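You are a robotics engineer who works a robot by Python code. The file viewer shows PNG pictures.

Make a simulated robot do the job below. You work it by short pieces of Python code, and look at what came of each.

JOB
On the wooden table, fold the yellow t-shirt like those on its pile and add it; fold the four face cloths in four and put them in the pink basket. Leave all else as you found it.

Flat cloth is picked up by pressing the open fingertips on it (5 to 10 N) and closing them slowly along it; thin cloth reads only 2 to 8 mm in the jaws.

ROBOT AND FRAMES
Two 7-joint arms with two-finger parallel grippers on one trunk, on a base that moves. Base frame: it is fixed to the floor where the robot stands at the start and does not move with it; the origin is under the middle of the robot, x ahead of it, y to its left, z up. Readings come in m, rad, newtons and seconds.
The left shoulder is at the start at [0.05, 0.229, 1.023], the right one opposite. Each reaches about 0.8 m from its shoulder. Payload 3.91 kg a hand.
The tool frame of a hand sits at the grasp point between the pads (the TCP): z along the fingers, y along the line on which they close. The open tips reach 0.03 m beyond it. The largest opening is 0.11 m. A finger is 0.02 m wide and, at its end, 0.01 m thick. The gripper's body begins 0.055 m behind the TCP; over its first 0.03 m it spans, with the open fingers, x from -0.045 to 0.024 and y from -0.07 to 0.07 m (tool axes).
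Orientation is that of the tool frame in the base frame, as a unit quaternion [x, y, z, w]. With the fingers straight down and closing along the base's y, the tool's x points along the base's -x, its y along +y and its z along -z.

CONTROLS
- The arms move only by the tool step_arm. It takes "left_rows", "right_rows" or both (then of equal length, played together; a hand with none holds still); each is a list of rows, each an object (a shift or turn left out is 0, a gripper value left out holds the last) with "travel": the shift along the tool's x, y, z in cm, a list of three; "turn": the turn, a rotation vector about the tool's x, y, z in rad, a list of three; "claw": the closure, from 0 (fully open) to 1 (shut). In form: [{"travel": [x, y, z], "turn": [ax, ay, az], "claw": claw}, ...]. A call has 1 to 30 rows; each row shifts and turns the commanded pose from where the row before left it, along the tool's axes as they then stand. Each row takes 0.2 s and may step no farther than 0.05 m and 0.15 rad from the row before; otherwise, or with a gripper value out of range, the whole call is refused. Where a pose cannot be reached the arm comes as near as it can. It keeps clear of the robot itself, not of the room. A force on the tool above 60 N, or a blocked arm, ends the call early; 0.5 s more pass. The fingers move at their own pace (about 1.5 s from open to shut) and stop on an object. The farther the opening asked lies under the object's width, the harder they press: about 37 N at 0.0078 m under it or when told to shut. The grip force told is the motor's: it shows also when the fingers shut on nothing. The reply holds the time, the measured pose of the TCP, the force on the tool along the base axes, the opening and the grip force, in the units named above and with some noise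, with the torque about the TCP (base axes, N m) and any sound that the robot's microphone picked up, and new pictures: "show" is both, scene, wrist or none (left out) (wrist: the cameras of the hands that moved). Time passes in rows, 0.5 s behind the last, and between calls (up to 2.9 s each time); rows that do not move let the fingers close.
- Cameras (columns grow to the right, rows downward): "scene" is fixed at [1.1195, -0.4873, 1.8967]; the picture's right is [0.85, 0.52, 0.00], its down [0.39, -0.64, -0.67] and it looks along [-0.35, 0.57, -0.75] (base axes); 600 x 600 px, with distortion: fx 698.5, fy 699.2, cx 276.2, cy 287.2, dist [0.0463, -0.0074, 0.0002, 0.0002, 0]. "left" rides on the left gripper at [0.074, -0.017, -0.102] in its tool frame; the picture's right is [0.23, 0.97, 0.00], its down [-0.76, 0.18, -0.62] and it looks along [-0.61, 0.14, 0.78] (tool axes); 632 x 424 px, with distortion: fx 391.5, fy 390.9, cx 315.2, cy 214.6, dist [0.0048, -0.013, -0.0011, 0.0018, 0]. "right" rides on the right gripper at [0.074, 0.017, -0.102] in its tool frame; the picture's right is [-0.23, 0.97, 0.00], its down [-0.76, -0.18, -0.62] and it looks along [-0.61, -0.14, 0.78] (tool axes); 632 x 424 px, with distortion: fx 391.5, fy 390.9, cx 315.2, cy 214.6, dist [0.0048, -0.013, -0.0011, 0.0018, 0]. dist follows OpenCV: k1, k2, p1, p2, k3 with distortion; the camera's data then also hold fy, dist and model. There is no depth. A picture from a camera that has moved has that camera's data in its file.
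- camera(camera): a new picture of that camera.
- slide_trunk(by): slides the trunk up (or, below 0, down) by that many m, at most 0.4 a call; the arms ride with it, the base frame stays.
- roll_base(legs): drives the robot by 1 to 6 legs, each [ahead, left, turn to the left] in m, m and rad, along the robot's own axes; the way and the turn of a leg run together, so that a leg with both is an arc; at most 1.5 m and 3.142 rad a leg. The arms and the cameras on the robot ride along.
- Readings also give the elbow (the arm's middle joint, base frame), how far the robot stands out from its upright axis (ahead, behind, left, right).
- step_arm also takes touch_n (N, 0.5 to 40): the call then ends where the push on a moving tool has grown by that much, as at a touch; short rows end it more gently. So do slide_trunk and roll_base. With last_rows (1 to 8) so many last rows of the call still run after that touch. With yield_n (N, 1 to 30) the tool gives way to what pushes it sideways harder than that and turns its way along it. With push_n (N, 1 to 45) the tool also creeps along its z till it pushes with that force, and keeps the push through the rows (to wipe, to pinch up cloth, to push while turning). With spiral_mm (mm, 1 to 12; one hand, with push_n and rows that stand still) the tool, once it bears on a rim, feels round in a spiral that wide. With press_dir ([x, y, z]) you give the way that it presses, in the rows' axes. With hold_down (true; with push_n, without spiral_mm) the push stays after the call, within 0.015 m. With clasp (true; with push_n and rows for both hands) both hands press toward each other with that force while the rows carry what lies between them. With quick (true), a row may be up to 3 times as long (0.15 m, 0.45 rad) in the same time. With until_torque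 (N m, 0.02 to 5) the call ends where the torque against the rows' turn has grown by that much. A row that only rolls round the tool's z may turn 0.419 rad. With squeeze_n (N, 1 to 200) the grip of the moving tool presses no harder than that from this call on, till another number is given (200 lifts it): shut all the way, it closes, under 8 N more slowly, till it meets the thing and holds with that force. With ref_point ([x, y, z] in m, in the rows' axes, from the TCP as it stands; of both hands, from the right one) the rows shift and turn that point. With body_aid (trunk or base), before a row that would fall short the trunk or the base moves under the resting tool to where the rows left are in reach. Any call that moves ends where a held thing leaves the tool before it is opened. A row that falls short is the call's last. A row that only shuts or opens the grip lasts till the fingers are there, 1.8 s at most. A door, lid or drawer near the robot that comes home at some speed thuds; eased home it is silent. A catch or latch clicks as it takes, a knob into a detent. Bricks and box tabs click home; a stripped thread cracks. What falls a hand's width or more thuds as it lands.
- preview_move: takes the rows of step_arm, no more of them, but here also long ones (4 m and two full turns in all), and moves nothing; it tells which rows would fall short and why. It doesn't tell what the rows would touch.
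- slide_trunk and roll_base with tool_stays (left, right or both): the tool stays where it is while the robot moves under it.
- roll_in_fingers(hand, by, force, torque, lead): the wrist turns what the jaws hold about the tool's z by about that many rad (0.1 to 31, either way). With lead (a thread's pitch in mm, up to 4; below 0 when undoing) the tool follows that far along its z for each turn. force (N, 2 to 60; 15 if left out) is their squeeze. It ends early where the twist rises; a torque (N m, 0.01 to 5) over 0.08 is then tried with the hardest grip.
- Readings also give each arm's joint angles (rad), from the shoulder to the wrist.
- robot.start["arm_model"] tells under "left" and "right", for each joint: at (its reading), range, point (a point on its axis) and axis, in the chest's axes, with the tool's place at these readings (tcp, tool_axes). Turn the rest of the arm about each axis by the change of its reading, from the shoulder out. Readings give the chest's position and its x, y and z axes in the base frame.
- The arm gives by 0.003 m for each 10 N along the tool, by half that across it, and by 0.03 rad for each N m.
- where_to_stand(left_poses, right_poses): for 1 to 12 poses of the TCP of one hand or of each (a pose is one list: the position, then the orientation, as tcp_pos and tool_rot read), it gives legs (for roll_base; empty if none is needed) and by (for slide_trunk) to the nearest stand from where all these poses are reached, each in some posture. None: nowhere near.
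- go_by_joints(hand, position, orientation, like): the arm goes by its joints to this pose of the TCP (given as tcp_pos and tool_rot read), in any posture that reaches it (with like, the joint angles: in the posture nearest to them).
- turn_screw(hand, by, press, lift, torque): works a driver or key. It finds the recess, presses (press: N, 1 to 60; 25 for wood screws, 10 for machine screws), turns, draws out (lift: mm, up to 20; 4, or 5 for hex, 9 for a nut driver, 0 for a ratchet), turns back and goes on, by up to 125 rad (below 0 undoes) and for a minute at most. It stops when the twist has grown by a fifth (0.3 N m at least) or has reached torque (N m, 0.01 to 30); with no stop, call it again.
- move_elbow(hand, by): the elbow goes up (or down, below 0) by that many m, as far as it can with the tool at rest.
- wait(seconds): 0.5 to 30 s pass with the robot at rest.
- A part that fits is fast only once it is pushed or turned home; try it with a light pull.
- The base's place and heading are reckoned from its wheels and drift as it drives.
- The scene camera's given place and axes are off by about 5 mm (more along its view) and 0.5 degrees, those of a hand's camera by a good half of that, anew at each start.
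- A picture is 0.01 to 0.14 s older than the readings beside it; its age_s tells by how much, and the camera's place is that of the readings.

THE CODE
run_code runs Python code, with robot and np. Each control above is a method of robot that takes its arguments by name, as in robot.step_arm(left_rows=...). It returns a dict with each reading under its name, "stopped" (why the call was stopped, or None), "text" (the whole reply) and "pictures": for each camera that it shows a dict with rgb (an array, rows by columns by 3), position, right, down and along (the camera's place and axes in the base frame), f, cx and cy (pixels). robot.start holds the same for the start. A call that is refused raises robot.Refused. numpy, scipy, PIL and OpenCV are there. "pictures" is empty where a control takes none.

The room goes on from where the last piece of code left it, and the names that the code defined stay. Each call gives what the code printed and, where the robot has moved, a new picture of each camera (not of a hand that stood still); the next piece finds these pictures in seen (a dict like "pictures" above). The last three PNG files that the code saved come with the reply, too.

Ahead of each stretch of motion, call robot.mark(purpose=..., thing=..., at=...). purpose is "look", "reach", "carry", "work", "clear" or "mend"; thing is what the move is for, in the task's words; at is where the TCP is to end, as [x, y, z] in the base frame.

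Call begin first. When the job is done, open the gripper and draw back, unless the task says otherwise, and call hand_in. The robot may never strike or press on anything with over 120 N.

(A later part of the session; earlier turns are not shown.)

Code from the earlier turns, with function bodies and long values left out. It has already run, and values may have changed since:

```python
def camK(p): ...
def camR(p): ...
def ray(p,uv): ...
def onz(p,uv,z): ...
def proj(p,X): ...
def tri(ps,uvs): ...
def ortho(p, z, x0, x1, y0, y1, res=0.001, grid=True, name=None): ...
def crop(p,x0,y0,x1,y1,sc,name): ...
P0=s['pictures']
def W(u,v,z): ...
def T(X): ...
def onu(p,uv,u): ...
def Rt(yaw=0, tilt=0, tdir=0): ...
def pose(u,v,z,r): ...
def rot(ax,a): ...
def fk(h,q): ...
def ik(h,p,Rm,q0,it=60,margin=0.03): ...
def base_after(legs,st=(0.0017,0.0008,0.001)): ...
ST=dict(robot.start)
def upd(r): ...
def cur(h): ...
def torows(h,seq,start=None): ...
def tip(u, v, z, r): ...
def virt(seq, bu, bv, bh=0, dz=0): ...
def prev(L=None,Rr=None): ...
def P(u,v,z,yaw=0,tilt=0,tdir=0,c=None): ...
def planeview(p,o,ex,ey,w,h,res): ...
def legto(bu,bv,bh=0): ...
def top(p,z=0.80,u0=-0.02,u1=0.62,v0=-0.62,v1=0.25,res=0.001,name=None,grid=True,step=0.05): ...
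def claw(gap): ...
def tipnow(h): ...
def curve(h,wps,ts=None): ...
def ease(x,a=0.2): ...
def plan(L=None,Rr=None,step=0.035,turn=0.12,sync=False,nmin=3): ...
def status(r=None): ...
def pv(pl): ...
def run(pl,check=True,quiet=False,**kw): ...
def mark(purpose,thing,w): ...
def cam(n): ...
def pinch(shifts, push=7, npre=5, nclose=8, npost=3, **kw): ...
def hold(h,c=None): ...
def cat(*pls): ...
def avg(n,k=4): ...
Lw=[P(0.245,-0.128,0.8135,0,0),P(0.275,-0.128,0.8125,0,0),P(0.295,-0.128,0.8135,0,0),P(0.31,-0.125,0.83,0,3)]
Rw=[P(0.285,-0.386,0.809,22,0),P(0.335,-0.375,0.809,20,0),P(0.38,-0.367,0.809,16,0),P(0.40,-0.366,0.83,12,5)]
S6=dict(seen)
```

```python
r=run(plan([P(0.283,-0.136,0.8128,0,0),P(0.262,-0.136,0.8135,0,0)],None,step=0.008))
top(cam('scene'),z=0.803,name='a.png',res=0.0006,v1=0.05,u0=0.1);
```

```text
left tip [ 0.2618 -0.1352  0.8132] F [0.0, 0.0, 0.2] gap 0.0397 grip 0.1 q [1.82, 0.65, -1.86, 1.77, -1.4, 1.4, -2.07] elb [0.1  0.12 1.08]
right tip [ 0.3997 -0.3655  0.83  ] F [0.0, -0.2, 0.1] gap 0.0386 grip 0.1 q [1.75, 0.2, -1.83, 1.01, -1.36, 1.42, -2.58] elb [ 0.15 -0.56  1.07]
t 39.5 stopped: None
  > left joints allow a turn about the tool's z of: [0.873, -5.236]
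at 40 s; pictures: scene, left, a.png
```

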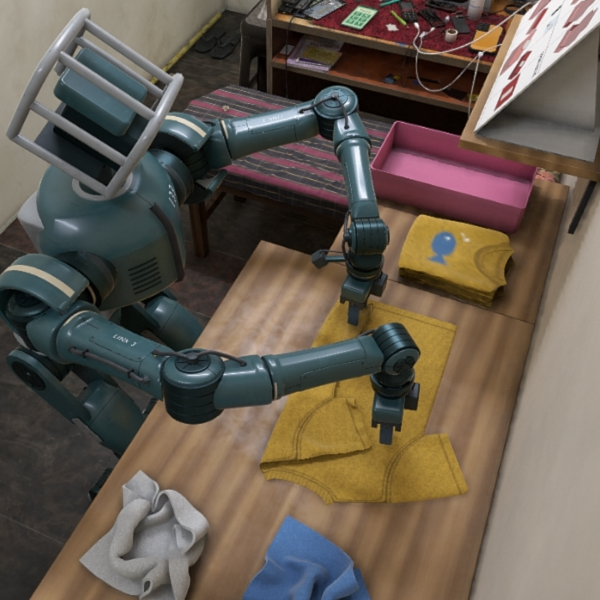

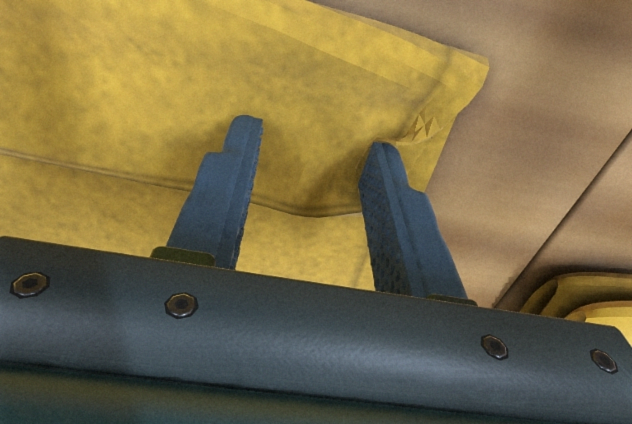

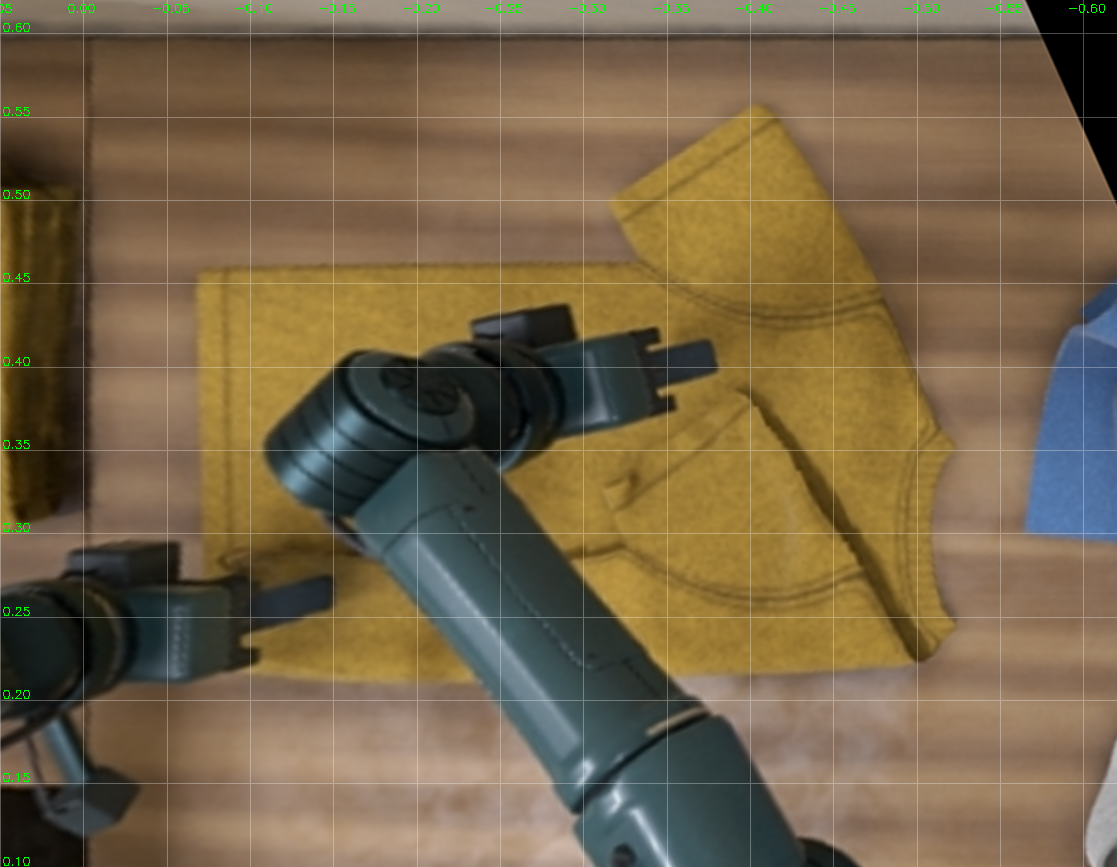

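```python
c=claw(0.036)
Lw=[P(0.251,-0.136,0.8138,0,0),P(0.252,-0.134,0.835,0,0),P(0.35,-0.12,0.86,0,8,0,c=c),P(0.435,-0.108,0.838,0,18,0,c=c)]
Rw=[P(0.41,-0.366,0.838,13,8,10),P(0.43,-0.368,0.848,16,13,16),P(0.48,-0.374,0.855,22,25,22,c=c),P(0.522,-0.384,0.838,28,33,28,c=c)]
pl=plan(Lw,Rw,step=0.03,sync=True);print(len(pl['left']))
mark('reach','yellow t-shirt',Rw[-1])
r=run(pl)
S7={h:cam(h) for h in('left','right','scene')}
top(S7['left'],z=0.806,name='a.png',res=0.0003,v1=-0.0,v0=-0.25,u0=0.33,u1=0.55)
top(S7['right'],z=0.802,name='b.png',res=0.0003,v1=-0.26,v0=-0.52,u0=0.4,u1=0.62);
```

```text
12
Traceback (most recent call last):
  File "code27", line 7, in <module>
    r=run(pl)
  File "code12", line 53, in run
    if 'every row is in reach' not in t: raise RuntimeError(t)
                                         ^^^^^^^^^^^^^^^^^^^^^
RuntimeError: right hand would fall short: row 12 (row 12: joint 7 at its end (1 is at the shoulder); short by 0.003 m and 0.017 rad; another posture of the arm reaches the last pose; with body_aid the robot looks for a place from which the rows are in reach)
at 40 s; pictures: scene
```

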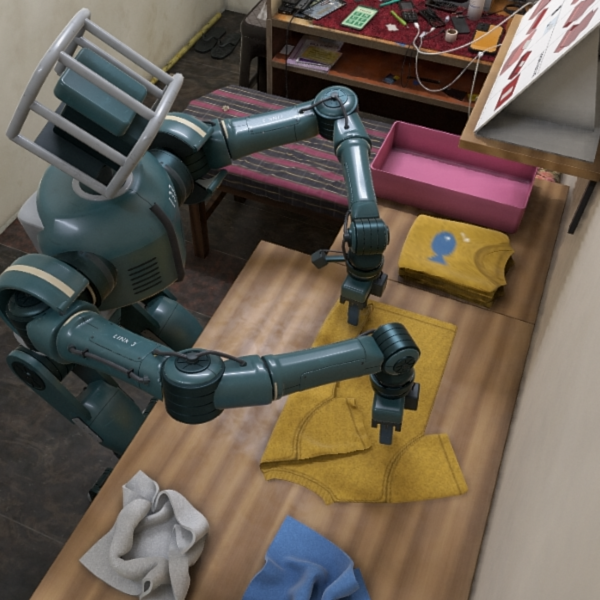

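```python
Rw=[P(0.41,-0.366,0.838,12,8,10),P(0.43,-0.368,0.848,13,13,13),P(0.48,-0.374,0.855,16,25,16,c=c),P(0.524,-0.384,0.838,19,33,19,c=c)]
pl=plan(Lw,Rw,step=0.03,sync=True);print(len(pl['left']))
mark('reach','yellow t-shirt',Rw[-1])
r=run(pl)
S7={h:cam(h) for h in('left','right','scene')}
top(S7['left'],z=0.806,name='a.png',res=0.0003,v1=-0.0,v0=-0.25,u0=0.33,u1=0.55)
top(S7['right'],z=0.802,name='b.png',res=0.0003,v1=-0.26,v0=-0.52,u0=0.4,u1=0.62);
```

```text
12
left tip [ 0.4343 -0.1086  0.8372] F [-0.4, 0.0, 0.1] gap 0.0366 grip 0.1 q [1.78, 0.49, -1.86, 1.24, -1.55, 1.23, -2.38] elb [0.13 0.07 1.08]
right tip [ 0.5239 -0.3851  0.8391] F [0.0, -0.5, 0.5] gap 0.0355 grip 0.0 q [1.66, 0.26, -1.79, 0.89, -1.57, 0.92, -2.79] elb [ 0.15 -0.58  1.05]
t 42.4 stopped: None
  > left joints allow a turn about the tool's z of: [0.524, -5.411]
  > right joints allow a turn about the tool's z of: [5.76, -0.175]
at 42 s; pictures: scene, right, left, a.png, b.png
```

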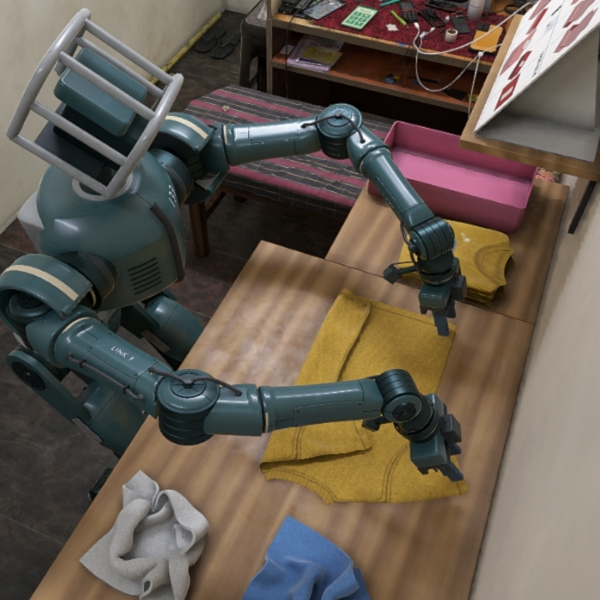

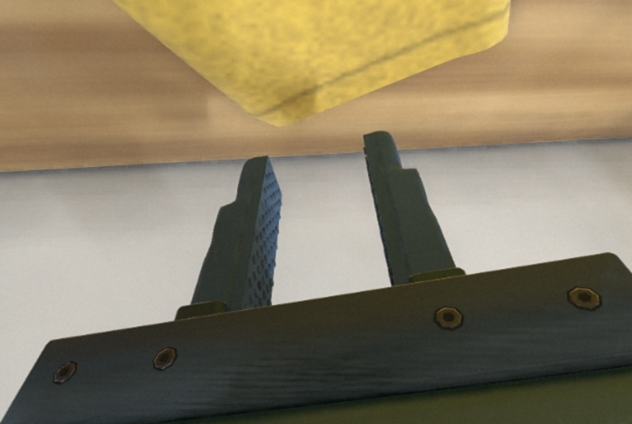

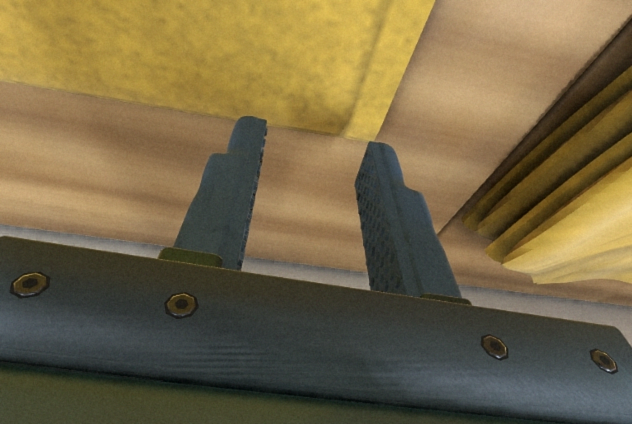

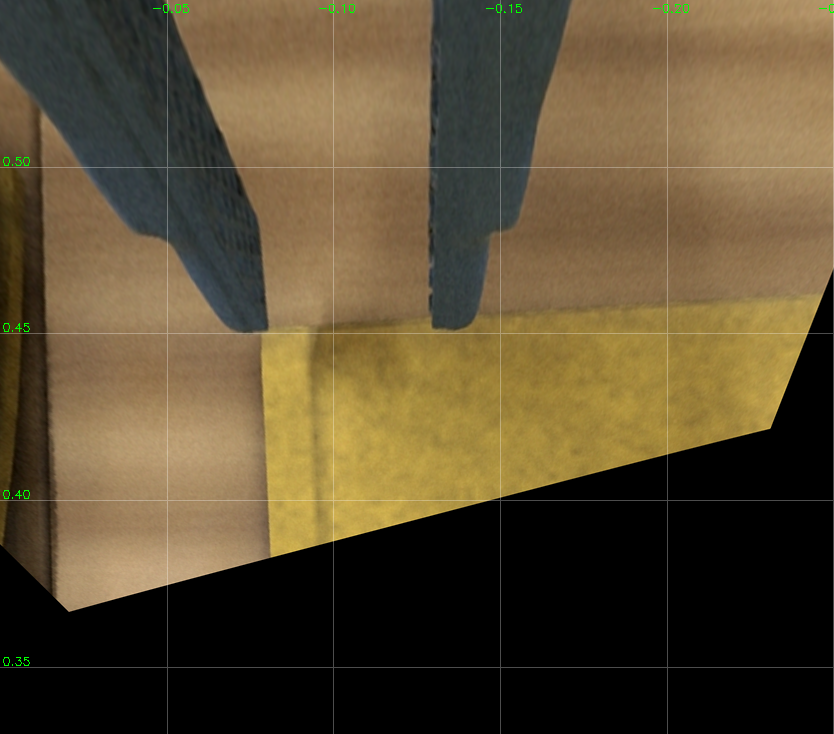

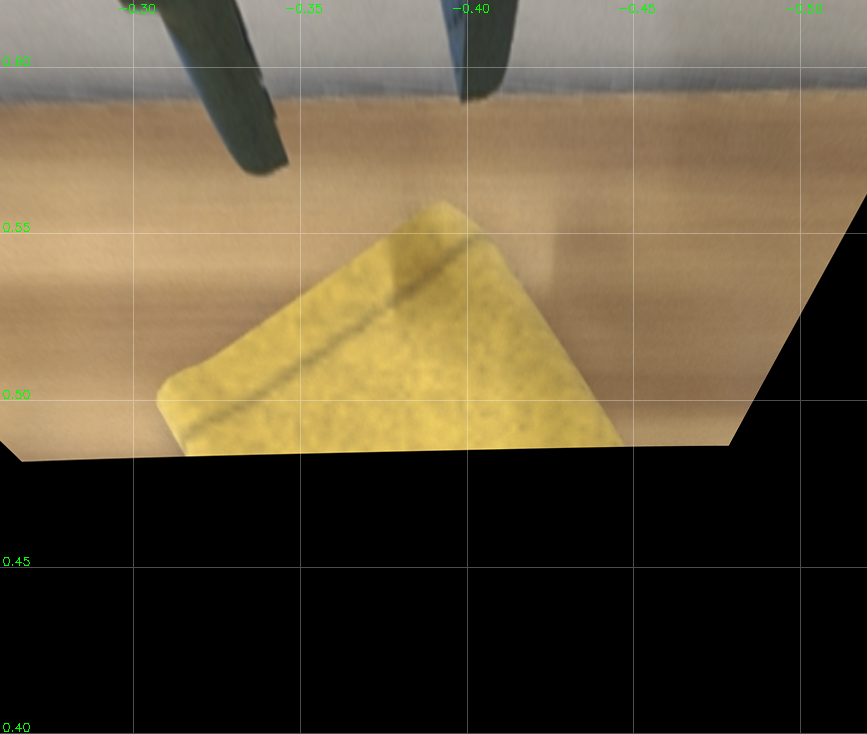

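```python
gl=P(0.448,-0.102,0.816,0,18,0);gr=P(0.542,-0.382,0.815,19,33,19)
mark('reach','yellow t-shirt',gr)
run(plan([gl],[gr],step=0.012),quiet=True)
pd=Rt(0,27,0).inv().apply([0,0,-1]);print(pd)
r=pinch({'left':(0.0,-0.013),'right':(-0.004,0.012)},press_dir=pd.tolist(),push=7,nclose=7)
top(cam('scene'),z=0.803,name='a.png',res=0.0006,v1=0.05,u0=0.1);
```

```text
[ 4.53990500e-01 -3.46944695e-18  8.91006524e-01]
left tip [ 0.4467 -0.1147  0.8097] F [0.4, 1.7, 6.0] gap 0.0061 grip 3.7 q [1.72, 0.44, -1.86, 1.16, -1.57, 1.18, -2.4] elb [0.14 0.06 1.06]
right tip [ 0.5391 -0.3707  0.8056] F [0.7, -2.1, 7.4] gap 0.0043 grip 6.9 q [1.58, 0.16, -1.77, 0.7, -1.56, 0.89, -2.88] elb [ 0.16 -0.55  1.02]
t 47.1 stopped: None
  > left joints allow a turn about the tool's z of: [0.524, -5.411]
  > right joints allow a turn about the tool's z of: [5.76, 0.0]
at 47 s; pictures: scene, right, left, a.png
```

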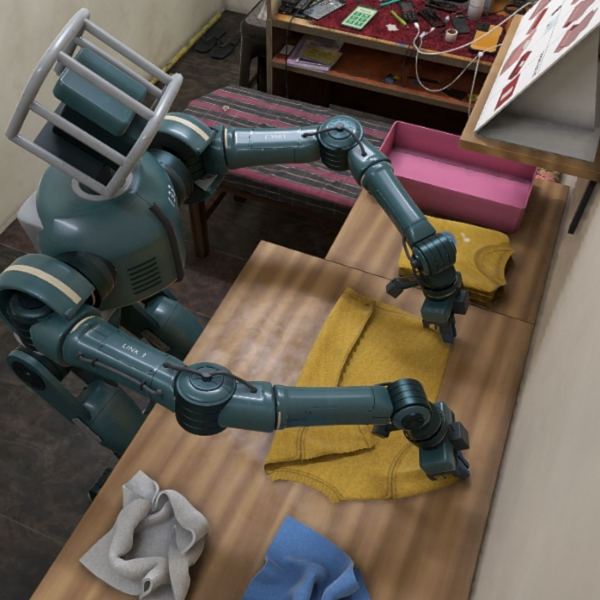

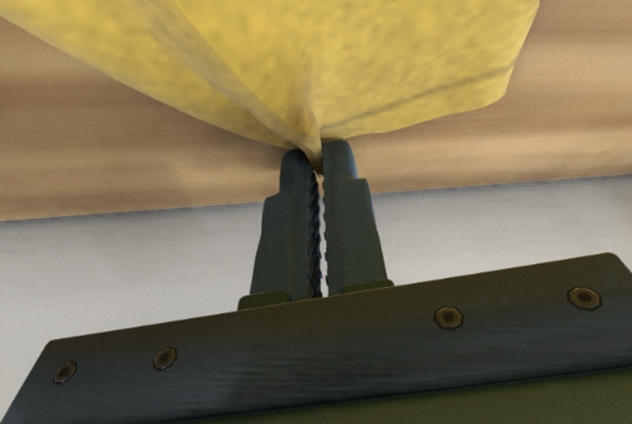

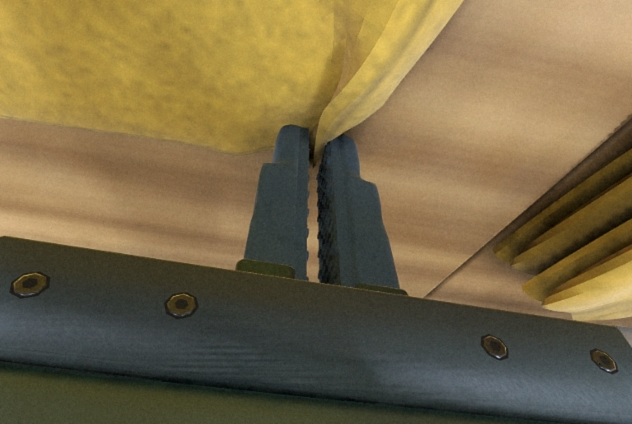

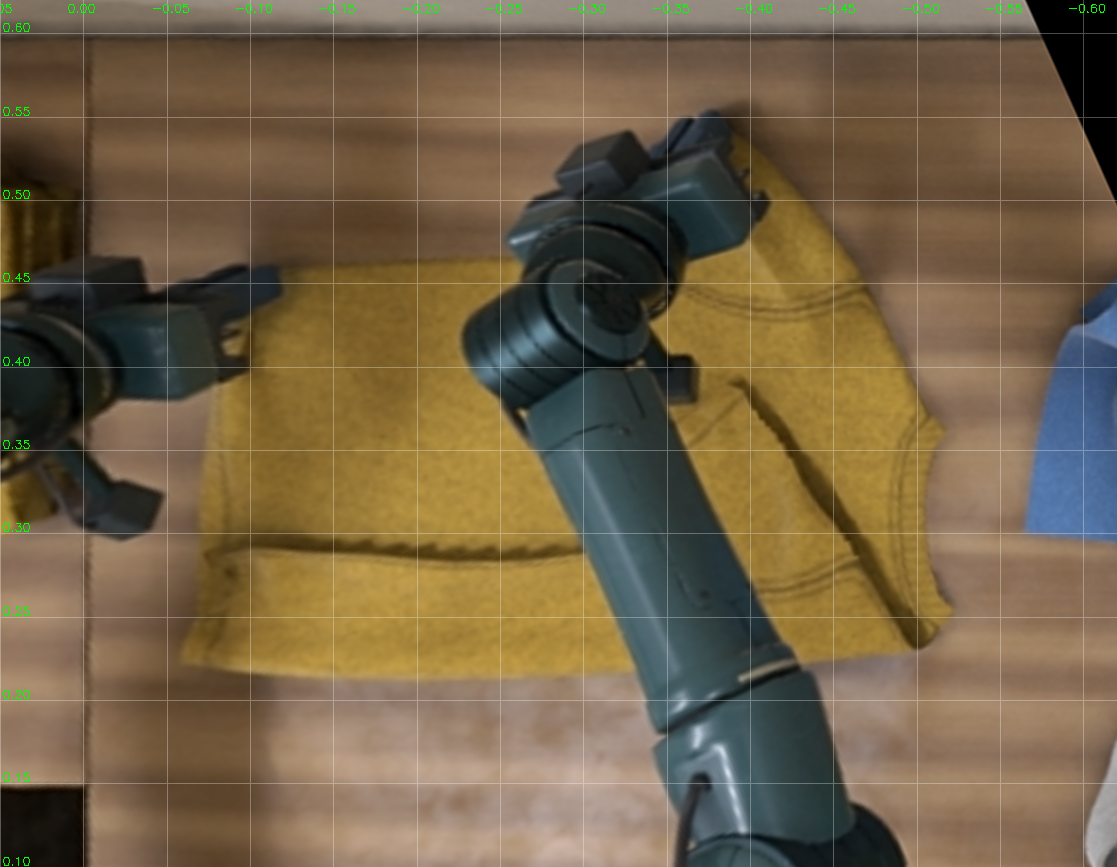

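```python
Lw=[P(0.432,-0.115,0.828,0,23,0),P(0.408,-0.115,0.842,0,30,0),P(0.393,-0.115,0.838,0,35,0),P(0.385,-0.115,0.831,0,38,0)]
Rw=[P(0.49,-0.374,0.862,12,34,12),P(0.412,-0.381,0.905,0,35,0),P(0.36,-0.385,0.875,-10,37,-10),P(0.322,-0.387,0.84,-16,38,-16)]
pl=plan(Lw,Rw,step=0.022,sync=True);print(len(pl['left']))
mark('work','yellow t-shirt',Rw[-1])
r=run(pl)
top(cam('scene'),z=0.803,name='a.png',res=0.0006,v1=0.05,u0=0.1);
```

```text
17
left tip [ 0.3852 -0.1143  0.827 ] F [-0.1, 0.5, 0.3] gap 0.003 grip 37.5 q [1.81, 0.71, -1.95, 1.82, -2.1, 1.05, -1.83] elb [0.09 0.13 1.07]
right tip [ 0.3217 -0.3859  0.8367] F [0.3, -0.9, 0.7] gap 0.0042 grip 6.6 q [1.92, 0.41, -2.0, 1.92, -2.03, 1.36, -1.26] elb [ 0.13 -0.62  1.11]
t 51.0 stopped: None
  > left joints allow a turn about the tool's z of: [1.396, -5.585]
  > right joints allow a turn about the tool's z of: [4.887, -1.92]
at 51 s; pictures: scene, right, left, a.png
```

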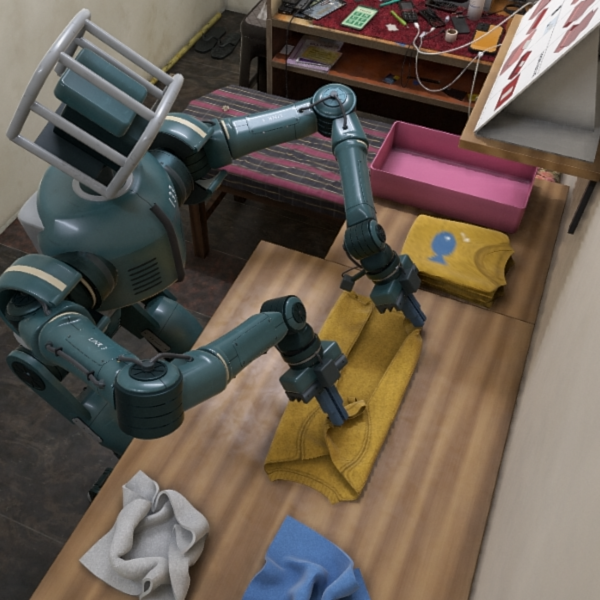

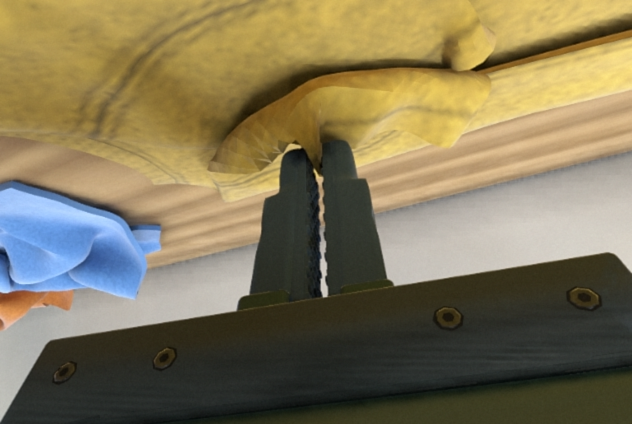

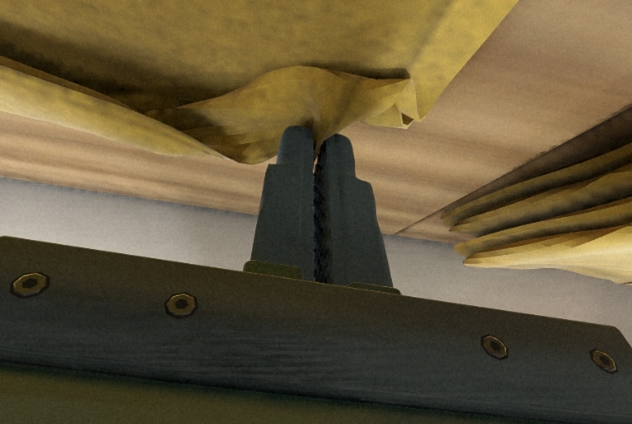

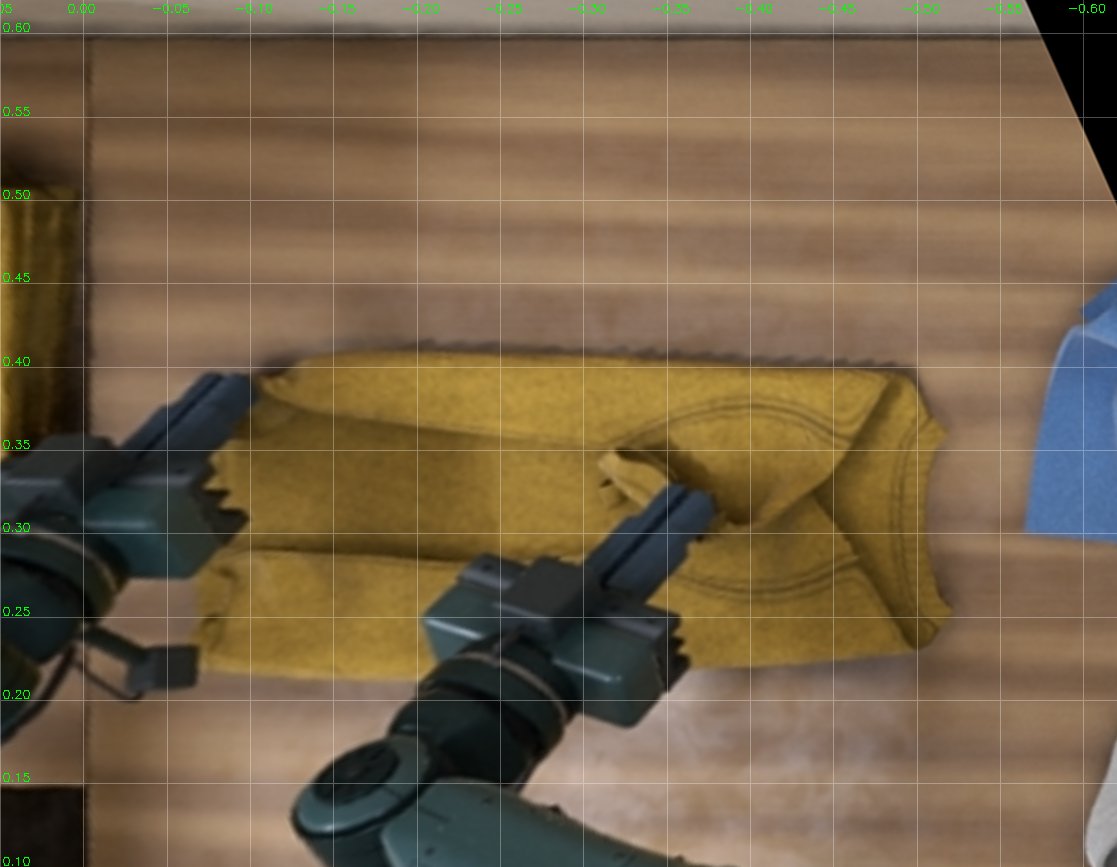

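```python
c=claw(0.035)
Lw=[P(0.385,-0.110,0.829,0,38,0,c=claw(0.016)),P(0.385,-0.104,0.833,0,37,0,c=claw(0.03)),P(0.388,-0.102,0.846,0,31,0,c=c),P(0.397,-0.104,0.854,0,25,0,c=c),P(0.408,-0.108,0.854,0,19,0,c=c),P(0.416,-0.11,0.848,0,13,0,c=c),P(0.419,-0.111,0.838,0,7,0,c=c),P(0.419,-0.112,0.828,0,4,0,c=c)]
Rw=[P(0.321,-0.390,0.837,-16,38,-16,c=claw(0.016)),P(0.32,-0.395,0.84,-16,37,-16,c=claw(0.03)),P(0.324,-0.396,0.851,-17,31,-16,c=c),P(0.336,-0.394,0.858,-18,25,-16,c=c),P(0.35,-0.39,0.858,-19,19,-16,c=c),P(0.36,-0.386,0.853,-20,12.5,-16,c=c),P(0.364,-0.384,0.846,-20,6,-16,c=c),P(0.365,-0.383,0.84,-20,0,-16,c=c)]
mark('clear','yellow t-shirt',Rw[-1])
r=run({'left':Lw,'right':Rw})
top(cam('scene'),z=0.803,name='a.png',res=0.0006,v1=0.05,u0=0.1);
```

```text
left tip [ 0.4186 -0.1123  0.8279] F [-0.4, -0.2, -0.2] gap 0.0352 grip 0.0 q [1.73, 0.38, -1.82, 1.0, -1.38, 1.43, -2.55] elb [0.14 0.04 1.06]
right tip [ 0.3646 -0.3824  0.8401] F [0.0, 0.3, 0.3] gap 0.0349 grip 0.0 q [1.76, 0.3, -1.79, 1.16, -1.34, 1.5, -1.97] elb [ 0.15 -0.59  1.08]
t 53.2 stopped: None
  > left joints allow a turn about the tool's z of: [0.349, -5.585]
  > right joints allow a turn about the tool's z of: [5.236, -1.047]
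at 53 s; pictures: scene, right, left, a.png
```

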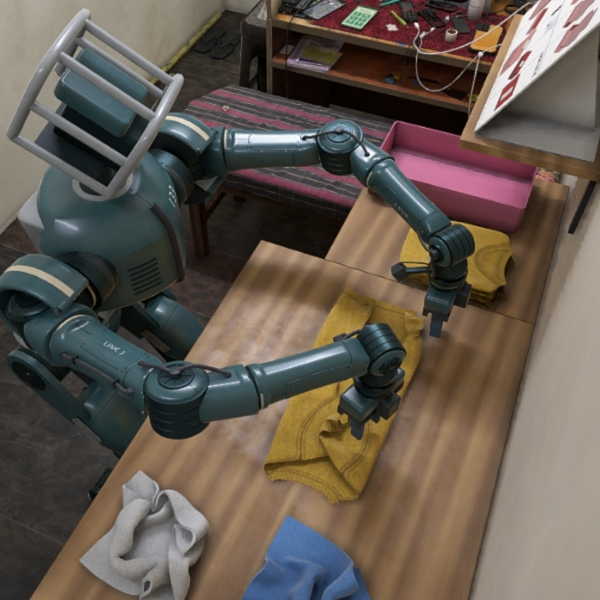

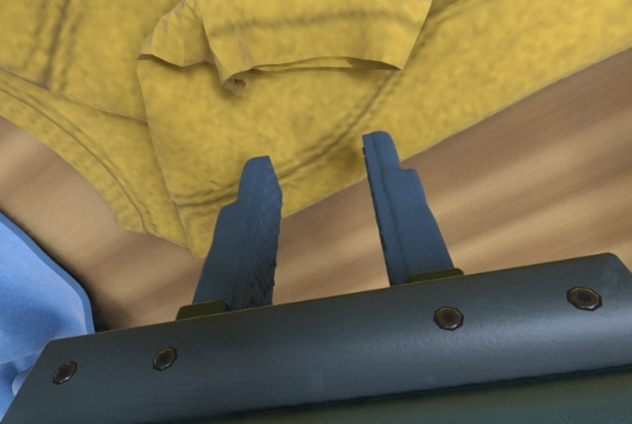

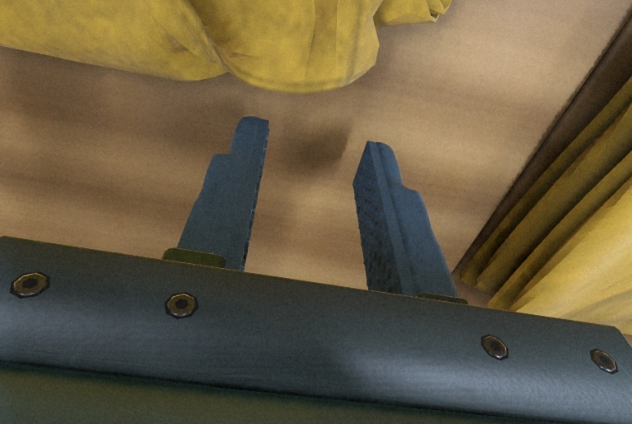

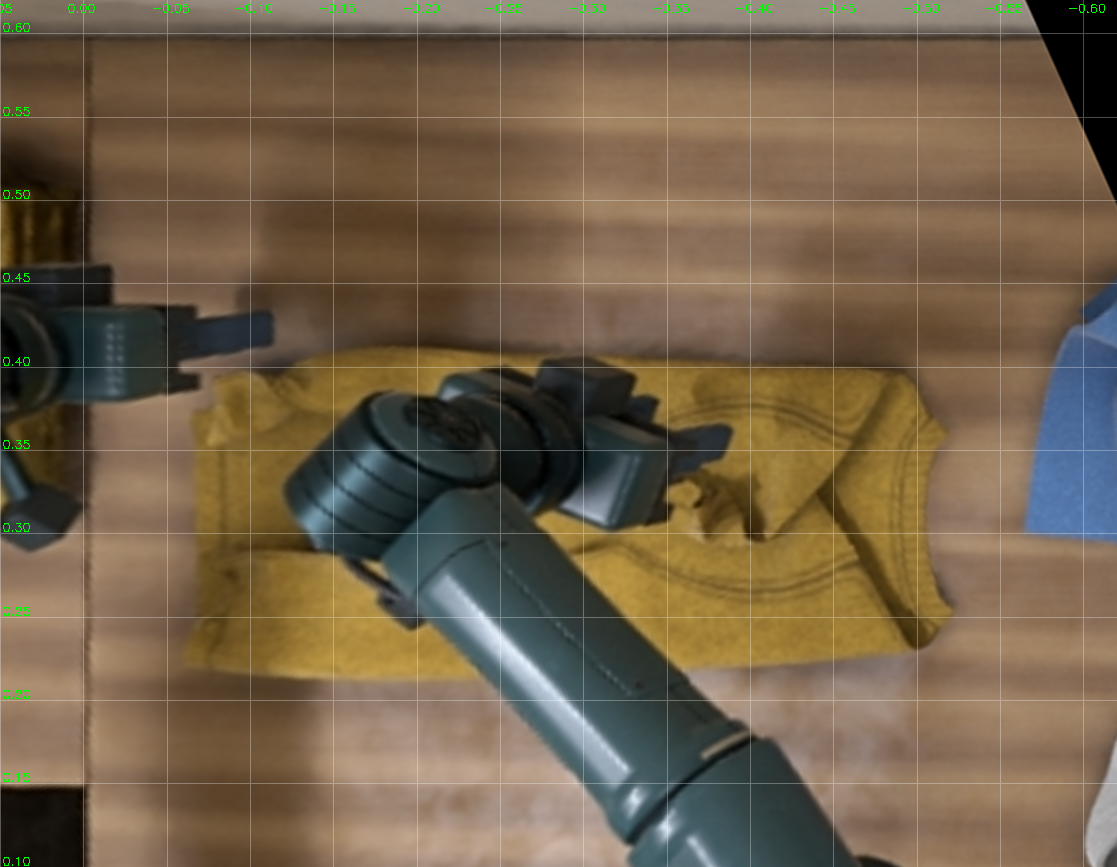

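```python
c=claw(0.035)
Lw=[P(0.41,-0.113,0.820,0,2,0),P(0.385,-0.113,0.8195,0,0,0),P(0.35,-0.113,0.8175,0,0,0),P(0.32,-0.113,0.815,0,0,0),P(0.308,-0.113,0.8145,0,0,0),P(0.303,-0.113,0.835,0,0,0)]
Rw=[P(0.364,-0.372,0.822,-20,0,0),P(0.355,-0.367,0.813,-20,0,0),P(0.32,-0.368,0.812,-20,0,0),P(0.28,-0.371,0.812,-20,0,0),P(0.262,-0.373,0.8125,-20,0,0),P(0.256,-0.373,0.835,-20,0,0)]
mark('work','yellow t-shirt',Rw[-1])
r=run(plan(Lw,Rw,step=0.016,sync=True))
top(cam('scene'),z=0.803,name='a.png',res=0.0006,v1=0.05,u0=0.1);
```

```text
left tip [ 0.3032 -0.113   0.8348] F [-0.2, 0.1, -0.2] gap 0.0352 grip 0.0 q [1.84, 0.63, -1.85, 1.58, -1.36, 1.45, -2.23] elb [0.1  0.11 1.09]
right tip [ 0.2564 -0.3733  0.8348] F [0.2, -0.1, 0.2] gap 0.0349 grip 0.0 q [1.83, 0.48, -1.8, 1.7, -1.35, 1.44, -1.61] elb [ 0.13 -0.64  1.09]
t 56.5 stopped: None
  > left joints allow a turn about the tool's z of: [0.698, -5.411]
  > right joints allow a turn about the tool's z of: [4.887, -1.396]
at 56 s; pictures: scene, right, left, a.png
```

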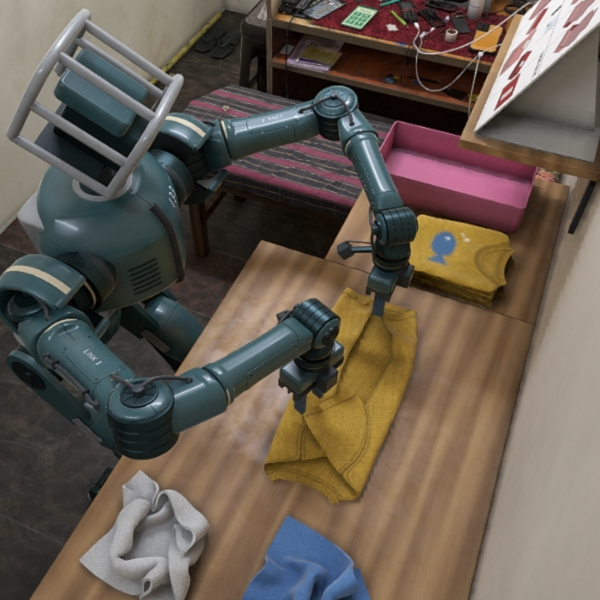

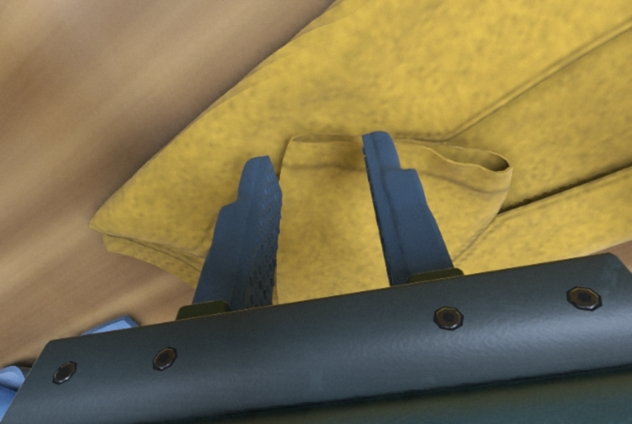

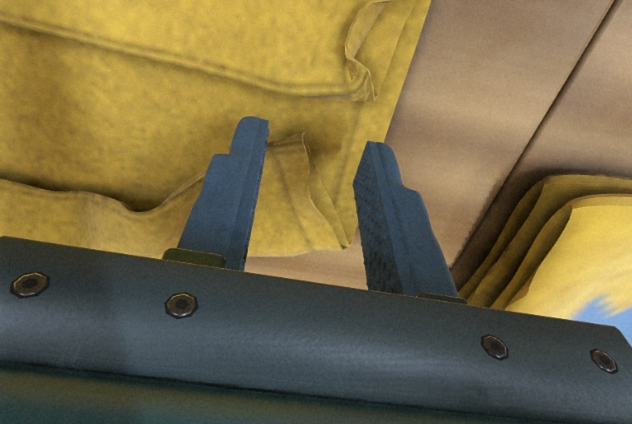

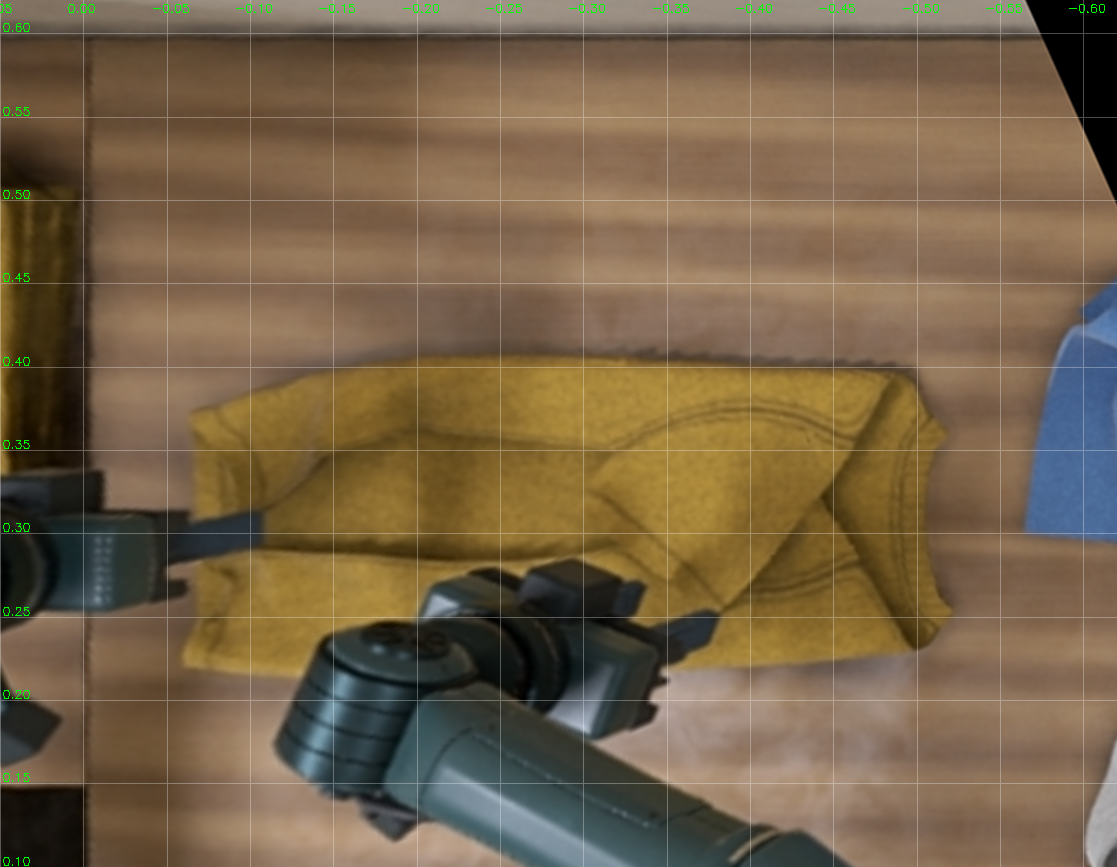

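```python
def onplane_y(p,uv,y):
    d=ray(p,uv);o=np.array(p['position']);t=(y-o[1])/d[:,1];return o+d*t[:,None]
for y in (0.08,0.12,0.16,0.2):print(y,onplane_y(P0['scene'],[[92,366],[115,362],[83,420]],y).round(3).tolist())
for y in (-0.08,-0.12,-0.16,-0.2):print(y,onplane_y(P0['scene'],[[32,450],[17,490]],y).round(3).tolist())
def wts(L=None,Rr=None):
    kw={}
    if L:kw['left_poses']=[list(map(float,w[0]))+list(map(float,w[1].as_quat())) for w in L]
    if Rr:kw['right_poses']=[list(map(float,w[0]))+list(map(float,w[1].as_quat())) for w in Rr]
    r=robot.where_to_stand(**kw)
    return r['legs'],r['by'],(base_after(r['legs'],ST['robot x, y, heading']) if r['legs'] is not None else None)
for vb in [-1.0,-0.9,-0.8,-0.7,-0.6,-0.5,-0.2,-0.15,-0.1,-0.05,0,0.05,0.1,0.15,0.2,0.3,0.4]:
    print(vb,wts([P(0.38,vb+0.12,0.85),P(0.38,vb+0.33,0.85)],[P(0.38,vb-0.12,0.85),P(0.38,vb-0.33,0.85)]))
```

```text
0.08 [[0.286, 0.08, 0.602], [0.369, 0.08, 0.677], [0.17, 0.08, 0.271]]
0.12 [[0.227, 0.12, 0.51], [0.317, 0.12, 0.591], [0.103, 0.12, 0.156]]
0.16 [[0.168, 0.16, 0.419], [0.264, 0.16, 0.505], [0.037, 0.16, 0.042]]
0.2 [[0.11, 0.2, 0.328], [0.211, 0.2, 0.419], [-0.03, 0.2, -0.073]]
-0.08 [[0.18, -0.08, 0.37], [-0.037, -0.08, -0.076]]
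-0.12 [[0.272, -0.12, 0.52], [0.076, -0.12, 0.117]]
-0.16 [[0.364, -0.16, 0.67], [0.19, -0.16, 0.311]]
-0.2 [[0.457, -0.2, 0.82], [0.304, -0.2, 0.505]]
-1.0 (None, None, None)
-0.9 (None, None, None)
-0.8 (None, None, None)
-0.7 ([[0.0, -0.375, 0.0]], 0.0, (array([-0.199, -0.663]), np.float64(0.1)))
-0.6 ([[0.0, -0.3, 0.0]], 0.0, (array([-0.2  , -0.588]), np.float64(0.1)))
-0.5 ([[0.0, -0.225, 0.0]], 0.0, (array([-0.2  , -0.513]), np.float64(0.1)))
-0.2 ([], 0.0, (array([-0.2  , -0.288]), np.float64(0.1)))
-0.15 (None, None, None)
-0.1 (None, None, None)
-0.05 (None, None, None)
0 (None, None, None)
0.05 (None, None, None)
0.1 (None, None, None)
0.15 (None, None, None)
0.2 (None, None, None)
0.3 (None, None, None)
0.4 (None, None, None)
at 56 s; pictures: scene
```

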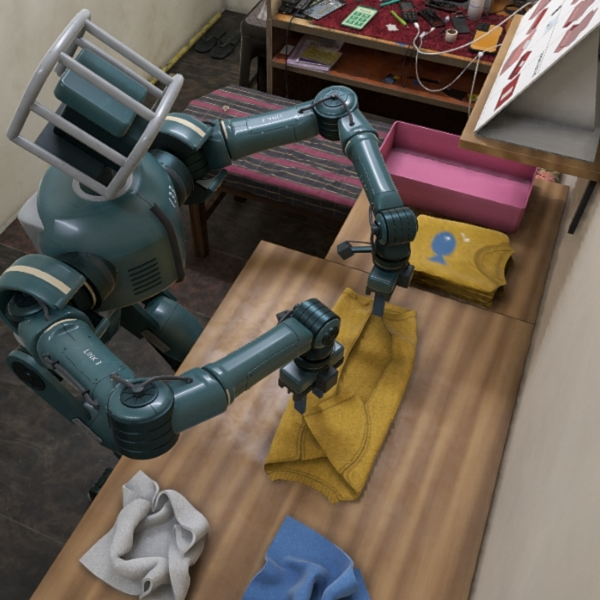

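```python
for uu in [0.33,0.28,0.23]:
  for vb in [-0.15,-0.1,-0.05,0,0.05,0.1,0.2,0.3,0.4]:
    print(uu,vb,wts([P(uu,vb+0.12,0.85),P(uu,vb+0.33,0.85)],[P(uu,vb-0.12,0.85),P(uu,vb-0.33,0.85)]))
for t in [35,45,55]:
    print('pile',t,wts([P(0.5,0.17,0.86,0,t)],[P(0.5,0.03,0.86,0,t)]), wts([P(0.5,0.17,0.86,180,t)],[P(0.5,0.03,0.86,180,t)]))
print('basket',wts([P(0.26,0.345,0.83)]),wts(None,[P(0.26,0.345,0.83)]))
```

```text
0.33 -0.15 ([], 0.0, (array([-0.2  , -0.288]), np.float64(0.1)))
0.33 -0.1 ([], 0.0, (array([-0.2  , -0.288]), np.float64(0.1)))
0.33 -0.05 (None, None, None)
0.33 0 (None, None, None)
0.33 0.05 (None, None, None)
0.33 0.1 (None, None, None)
0.33 0.2 ([[-0.075, 0.45, 0.0]], 0.0, (array([-0.275,  0.162]), np.float64(0.1)))
0.33 0.3 (None, None, None)
0.33 0.4 (None, None, None)
0.28 -0.15 ([], 0.0, (array([-0.2  , -0.288]), np.float64(0.1)))
0.28 -0.1 ([], 0.0, (array([-0.2  , -0.288]), np.float64(0.1)))
0.28 -0.05 ([[-0.075, 0.075, 0.0]], 0.0, (array([-0.275, -0.213]), np.float64(0.1)))
0.28 0 ([[-0.075, 0.45, 0.0]], 0.1, (array([-0.275,  0.162]), np.float64(0.1)))
0.28 0.05 ([[-0.075, 0.45, 0.0]], 0.0, (array([-0.275,  0.162]), np.float64(0.1)))
0.28 0.1 ([[-0.075, 0.45, 0.0]], 0.0, (array([-0.275,  0.162]), np.float64(0.1)))
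0.28 0.2 ([[-0.075, 0.45, 0.0]], 0.0, (array([-0.275,  0.162]), np.float64(0.1)))
0.28 0.3 ([[-0.075, 0.45, 0.0]], 0.0, (array([-0.275,  0.162]), np.float64(0.1)))
0.28 0.4 (None, None, None)
0.23 -0.15 ([], 0.0, (array([-0.2  , -0.288]), np.float64(0.1)))
0.23 -0.1 ([], 0.0, (array([-0.2  , -0.288]), np.float64(0.1)))
0.23 -0.05 ([], 0.0, (array([-0.2  , -0.288]), np.float64(0.1)))
0.23 0 ([[-0.075, 0.075, 0.0]], 0.0, (array([-0.275, -0.213]), np.float64(0.1)))
0.23 0.05 ([[-0.075, 0.45, 0.0]], 0.0, (array([-0.275,  0.162]), np.float64(0.1)))
0.23 0.1 ([[-0.075, 0.45, 0.0]], 0.0, (array([-0.275,  0.162]), np.float64(0.1)))
0.23 0.2 ([[-0.075, 0.45, 0.0]], 0.0, (array([-0.275,  0.162]), np.float64(0.1)))
0.23 0.3 ([[-0.075, 0.45, 0.0]], 0.0, (array([-0.275,  0.162]), np.float64(0.1)))
0.23 0.4 (None, None, None)
pile 35 (None, None, None) (None, None, None)
pile 45 (None, None, None) (None, None, None)
pile 55 (None, None, None) (None, None, None)
basket ([[-0.075, 0.45, 0.0]], 0.0, (array([-0.275,  0.162]), np.float64(0.1))) ([[-0.075, 0.45, 0.0], [0.0, 0.0, 1.047]], 0.0, (array([-0.275,  0.162]), np.float64(60.0)))
at 56 s; pictures: scene
```

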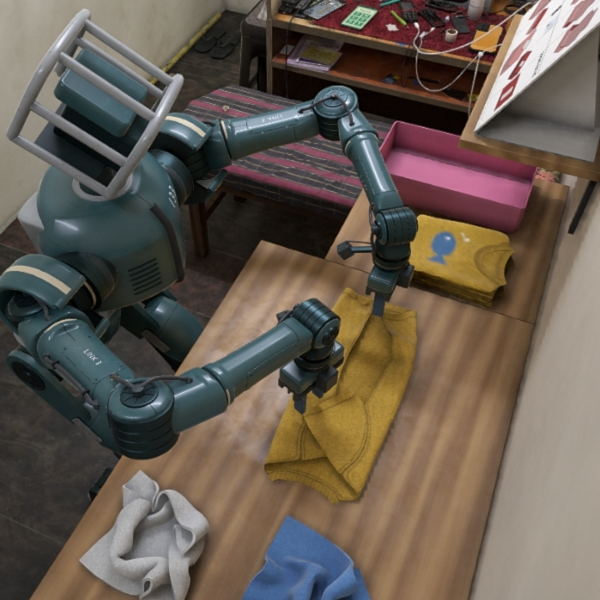

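```python
print('bench',T(onz(P0['scene'],[[200,256]],0)).round(3),[T(onz(P0['scene'],[[153,150],[348,212]],z)).round(3).tolist() for z in (0.4,0.45,0.5)])
def pv2(Lw,Rw,**kw):
    pl=plan(Lw,Rw,sync=True,**kw);return len(next(iter(pl.values()))),pv(pl)
Lw=[P(0.26,-0.3,0.88,0,8,10),P(0.243,-0.49,0.84,0,14,25),P(0.243,-0.49,0.807,0,14,25),P(0.243,-0.48,1.02,0,25,0),P(0.243,-0.41,0.985,0,25,-25),P(0.243,-0.25,0.845,0,38,-60)]
Rw=[P(0.36,-0.48,0.88,-120,0,0),P(0.383,-0.48,0.84,-180,7,90),P(0.383,-0.48,0.803,-180,7,90),P(0.383,-0.47,1.02,-180,20,0),P(0.383,-0.40,0.985,-180,20,-25),P(0.383,-0.24,0.84,-180,30,-50)]
for k in range(2,7):print(k,pv2(Lw[:k],Rw[:k]))
```

```text
bench [[-0.528  0.567  0.   ]] [[[-0.705, 0.623, 0.4], [0.023, 0.595, 0.4]], [[-0.665, 0.568, 0.45], [0.039, 0.541, 0.45]], [[-0.626, 0.514, 0.5], [0.054, 0.487, 0.5]]]
2 (30, 'left hand would fall short: row 27, 28, 29 (row 27: joint 2 at its end (1 is at the shoulder); short by 0.003 m and 0.0 rad; no clear posture reaches the last pose from here; it does with the base 0.071 m ahead and -0.071 to the left; it does with the tool turned by [-0.297, -0.401, -0.122] rad about the base axes; with body_aid the robot looks for a place from which the rows are in reach)')
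3 (31, 'left hand would fall short: row 24, 25, 26, 27, 28, 29, 30 (row 24: joint 2 at its end (1 is at the shoulder); short by 0.007 m and 0.0 rad; no clear posture reaches the last pose from here; it does with the base 0.071 m ahead and -0.071 to the left; it does with the tool turned by [-0.157, -0.209, -0.052] rad about the base axes; with body_aid the robot looks for a place from which the rows are in reach)')
4 (40, 'left hand would fall short: row 20, 21, 22, 23, 24 (row 20: joint 2 at its end (1 is at the shoulder); short by 0.022 m and 0.017 rad; the last pose is in reach with the trunk moved by 0.2 m; with body_aid the robot looks for a place from which the rows are in reach)')
5 (56, 'left hand would fall short: row 19, 20, 21, 22, 23, 24 (row 19: joint 2 at its end (1 is at the shoulder); short by 0.02 m and 0.017 rad; the last pose is in reach with the trunk moved by -0.15 m; with body_aid the robot looks for a place from which the rows are in reach)')
6 (68, 'left hand would fall short: row 16, 17, 18, 19, 20, 21 (row 16: joint 2 at its end (1 is at the shoulder); short by 0.018 m and 0.017 rad; another posture of the arm reaches the last pose; with body_aid the robot looks for a place from which the rows are in reach)')
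at 56 s; pictures: scene
```

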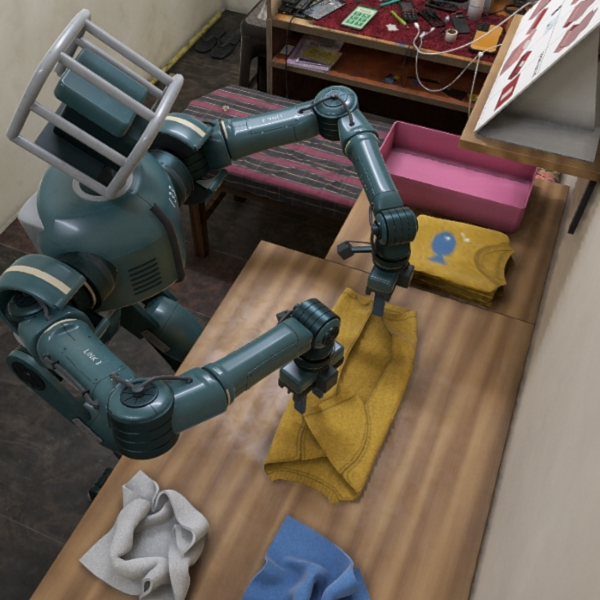

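```python
def short(t): return t[:170].replace('hand would fall short','')+(' ...R: '+t[t.find('right hand'):][:170] if t.startswith('left') and 'right hand' in t else '')
def pvv(Lw,Rw,bu,bv,bh=0,dz=0):
    return prev(virt(Lw,bu,bv,bh,dz) if Lw else None,virt(Rw,bu,bv,bh,dz) if Rw else None)
for vb,bh,dz in [(-0.34,0,0),(-0.37,0,0),(-0.40,0,0),(-0.43,0,0),(-0.37,0,0.08),(-0.40,0,0.08),(-0.42,10,0),(-0.33,-8,0)]:
    Lw=[P(0.27,-0.22,0.86,0,8,10),P(0.26,-0.35,0.86,0,10,10),P(0.243,-0.49,0.84,0,14,25),P(0.243,-0.49,0.807,0,14,25),P(0.243,-0.50,1.02,0,25,0),P(0.243,-0.45,0.985,0,25,-25),P(0.243,-0.28,0.845,0,38,-60)]
    Rw=[P(0.32,-0.46,0.86,-70,0,0),P(0.37,-0.49,0.86,-140,0,0),P(0.383,-0.48,0.84,-180,7,90),P(0.383,-0.48,0.803,-180,7,90),P(0.383,-0.49,1.02,-180,20,0),P(0.383,-0.44,0.985,-180,20,-25),P(0.383,-0.27,0.84,-180,30,-40)]
    print(vb,bh,dz,short(pvv(Lw,Rw,-0.185,vb,bh,dz)))
```

```text
-0.34 0 0 every row is in reach
-0.37 0 0 every row is in reach
-0.4 0 0 right : row 7 (row 7: joint 2 at its end (1 is at the shoulder); short by 0.039 m and 0.035 rad; no clear posture reaches the last pose from here; it
-0.43 0 0 right : row 7 (row 7: joint 2 at its end (1 is at the shoulder); short by 0.074 m and 0.052 rad; no clear posture reaches the last pose from here; it
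-0.37 0 0.08 right : row 7 (row 7: joint 2 at its end (1 is at the shoulder); short by 0.007 m and 0.0 rad; no clear posture reaches the last pose from here; it d
-0.4 0 0.08 right : row 7 (row 7: joint 2 at its end (1 is at the shoulder); short by 0.04 m and 0.035 rad; no clear posture reaches the last pose from here; it 
-0.42 10 0 every row is in reach
-0.33 -8 0 right : row 7 (row 7: joint 2 at its end (1 is at the shoulder); short by 0.019 m and 0.017 rad; no clear posture reaches the last pose from here; it
at 56 s; pictures: scene
```

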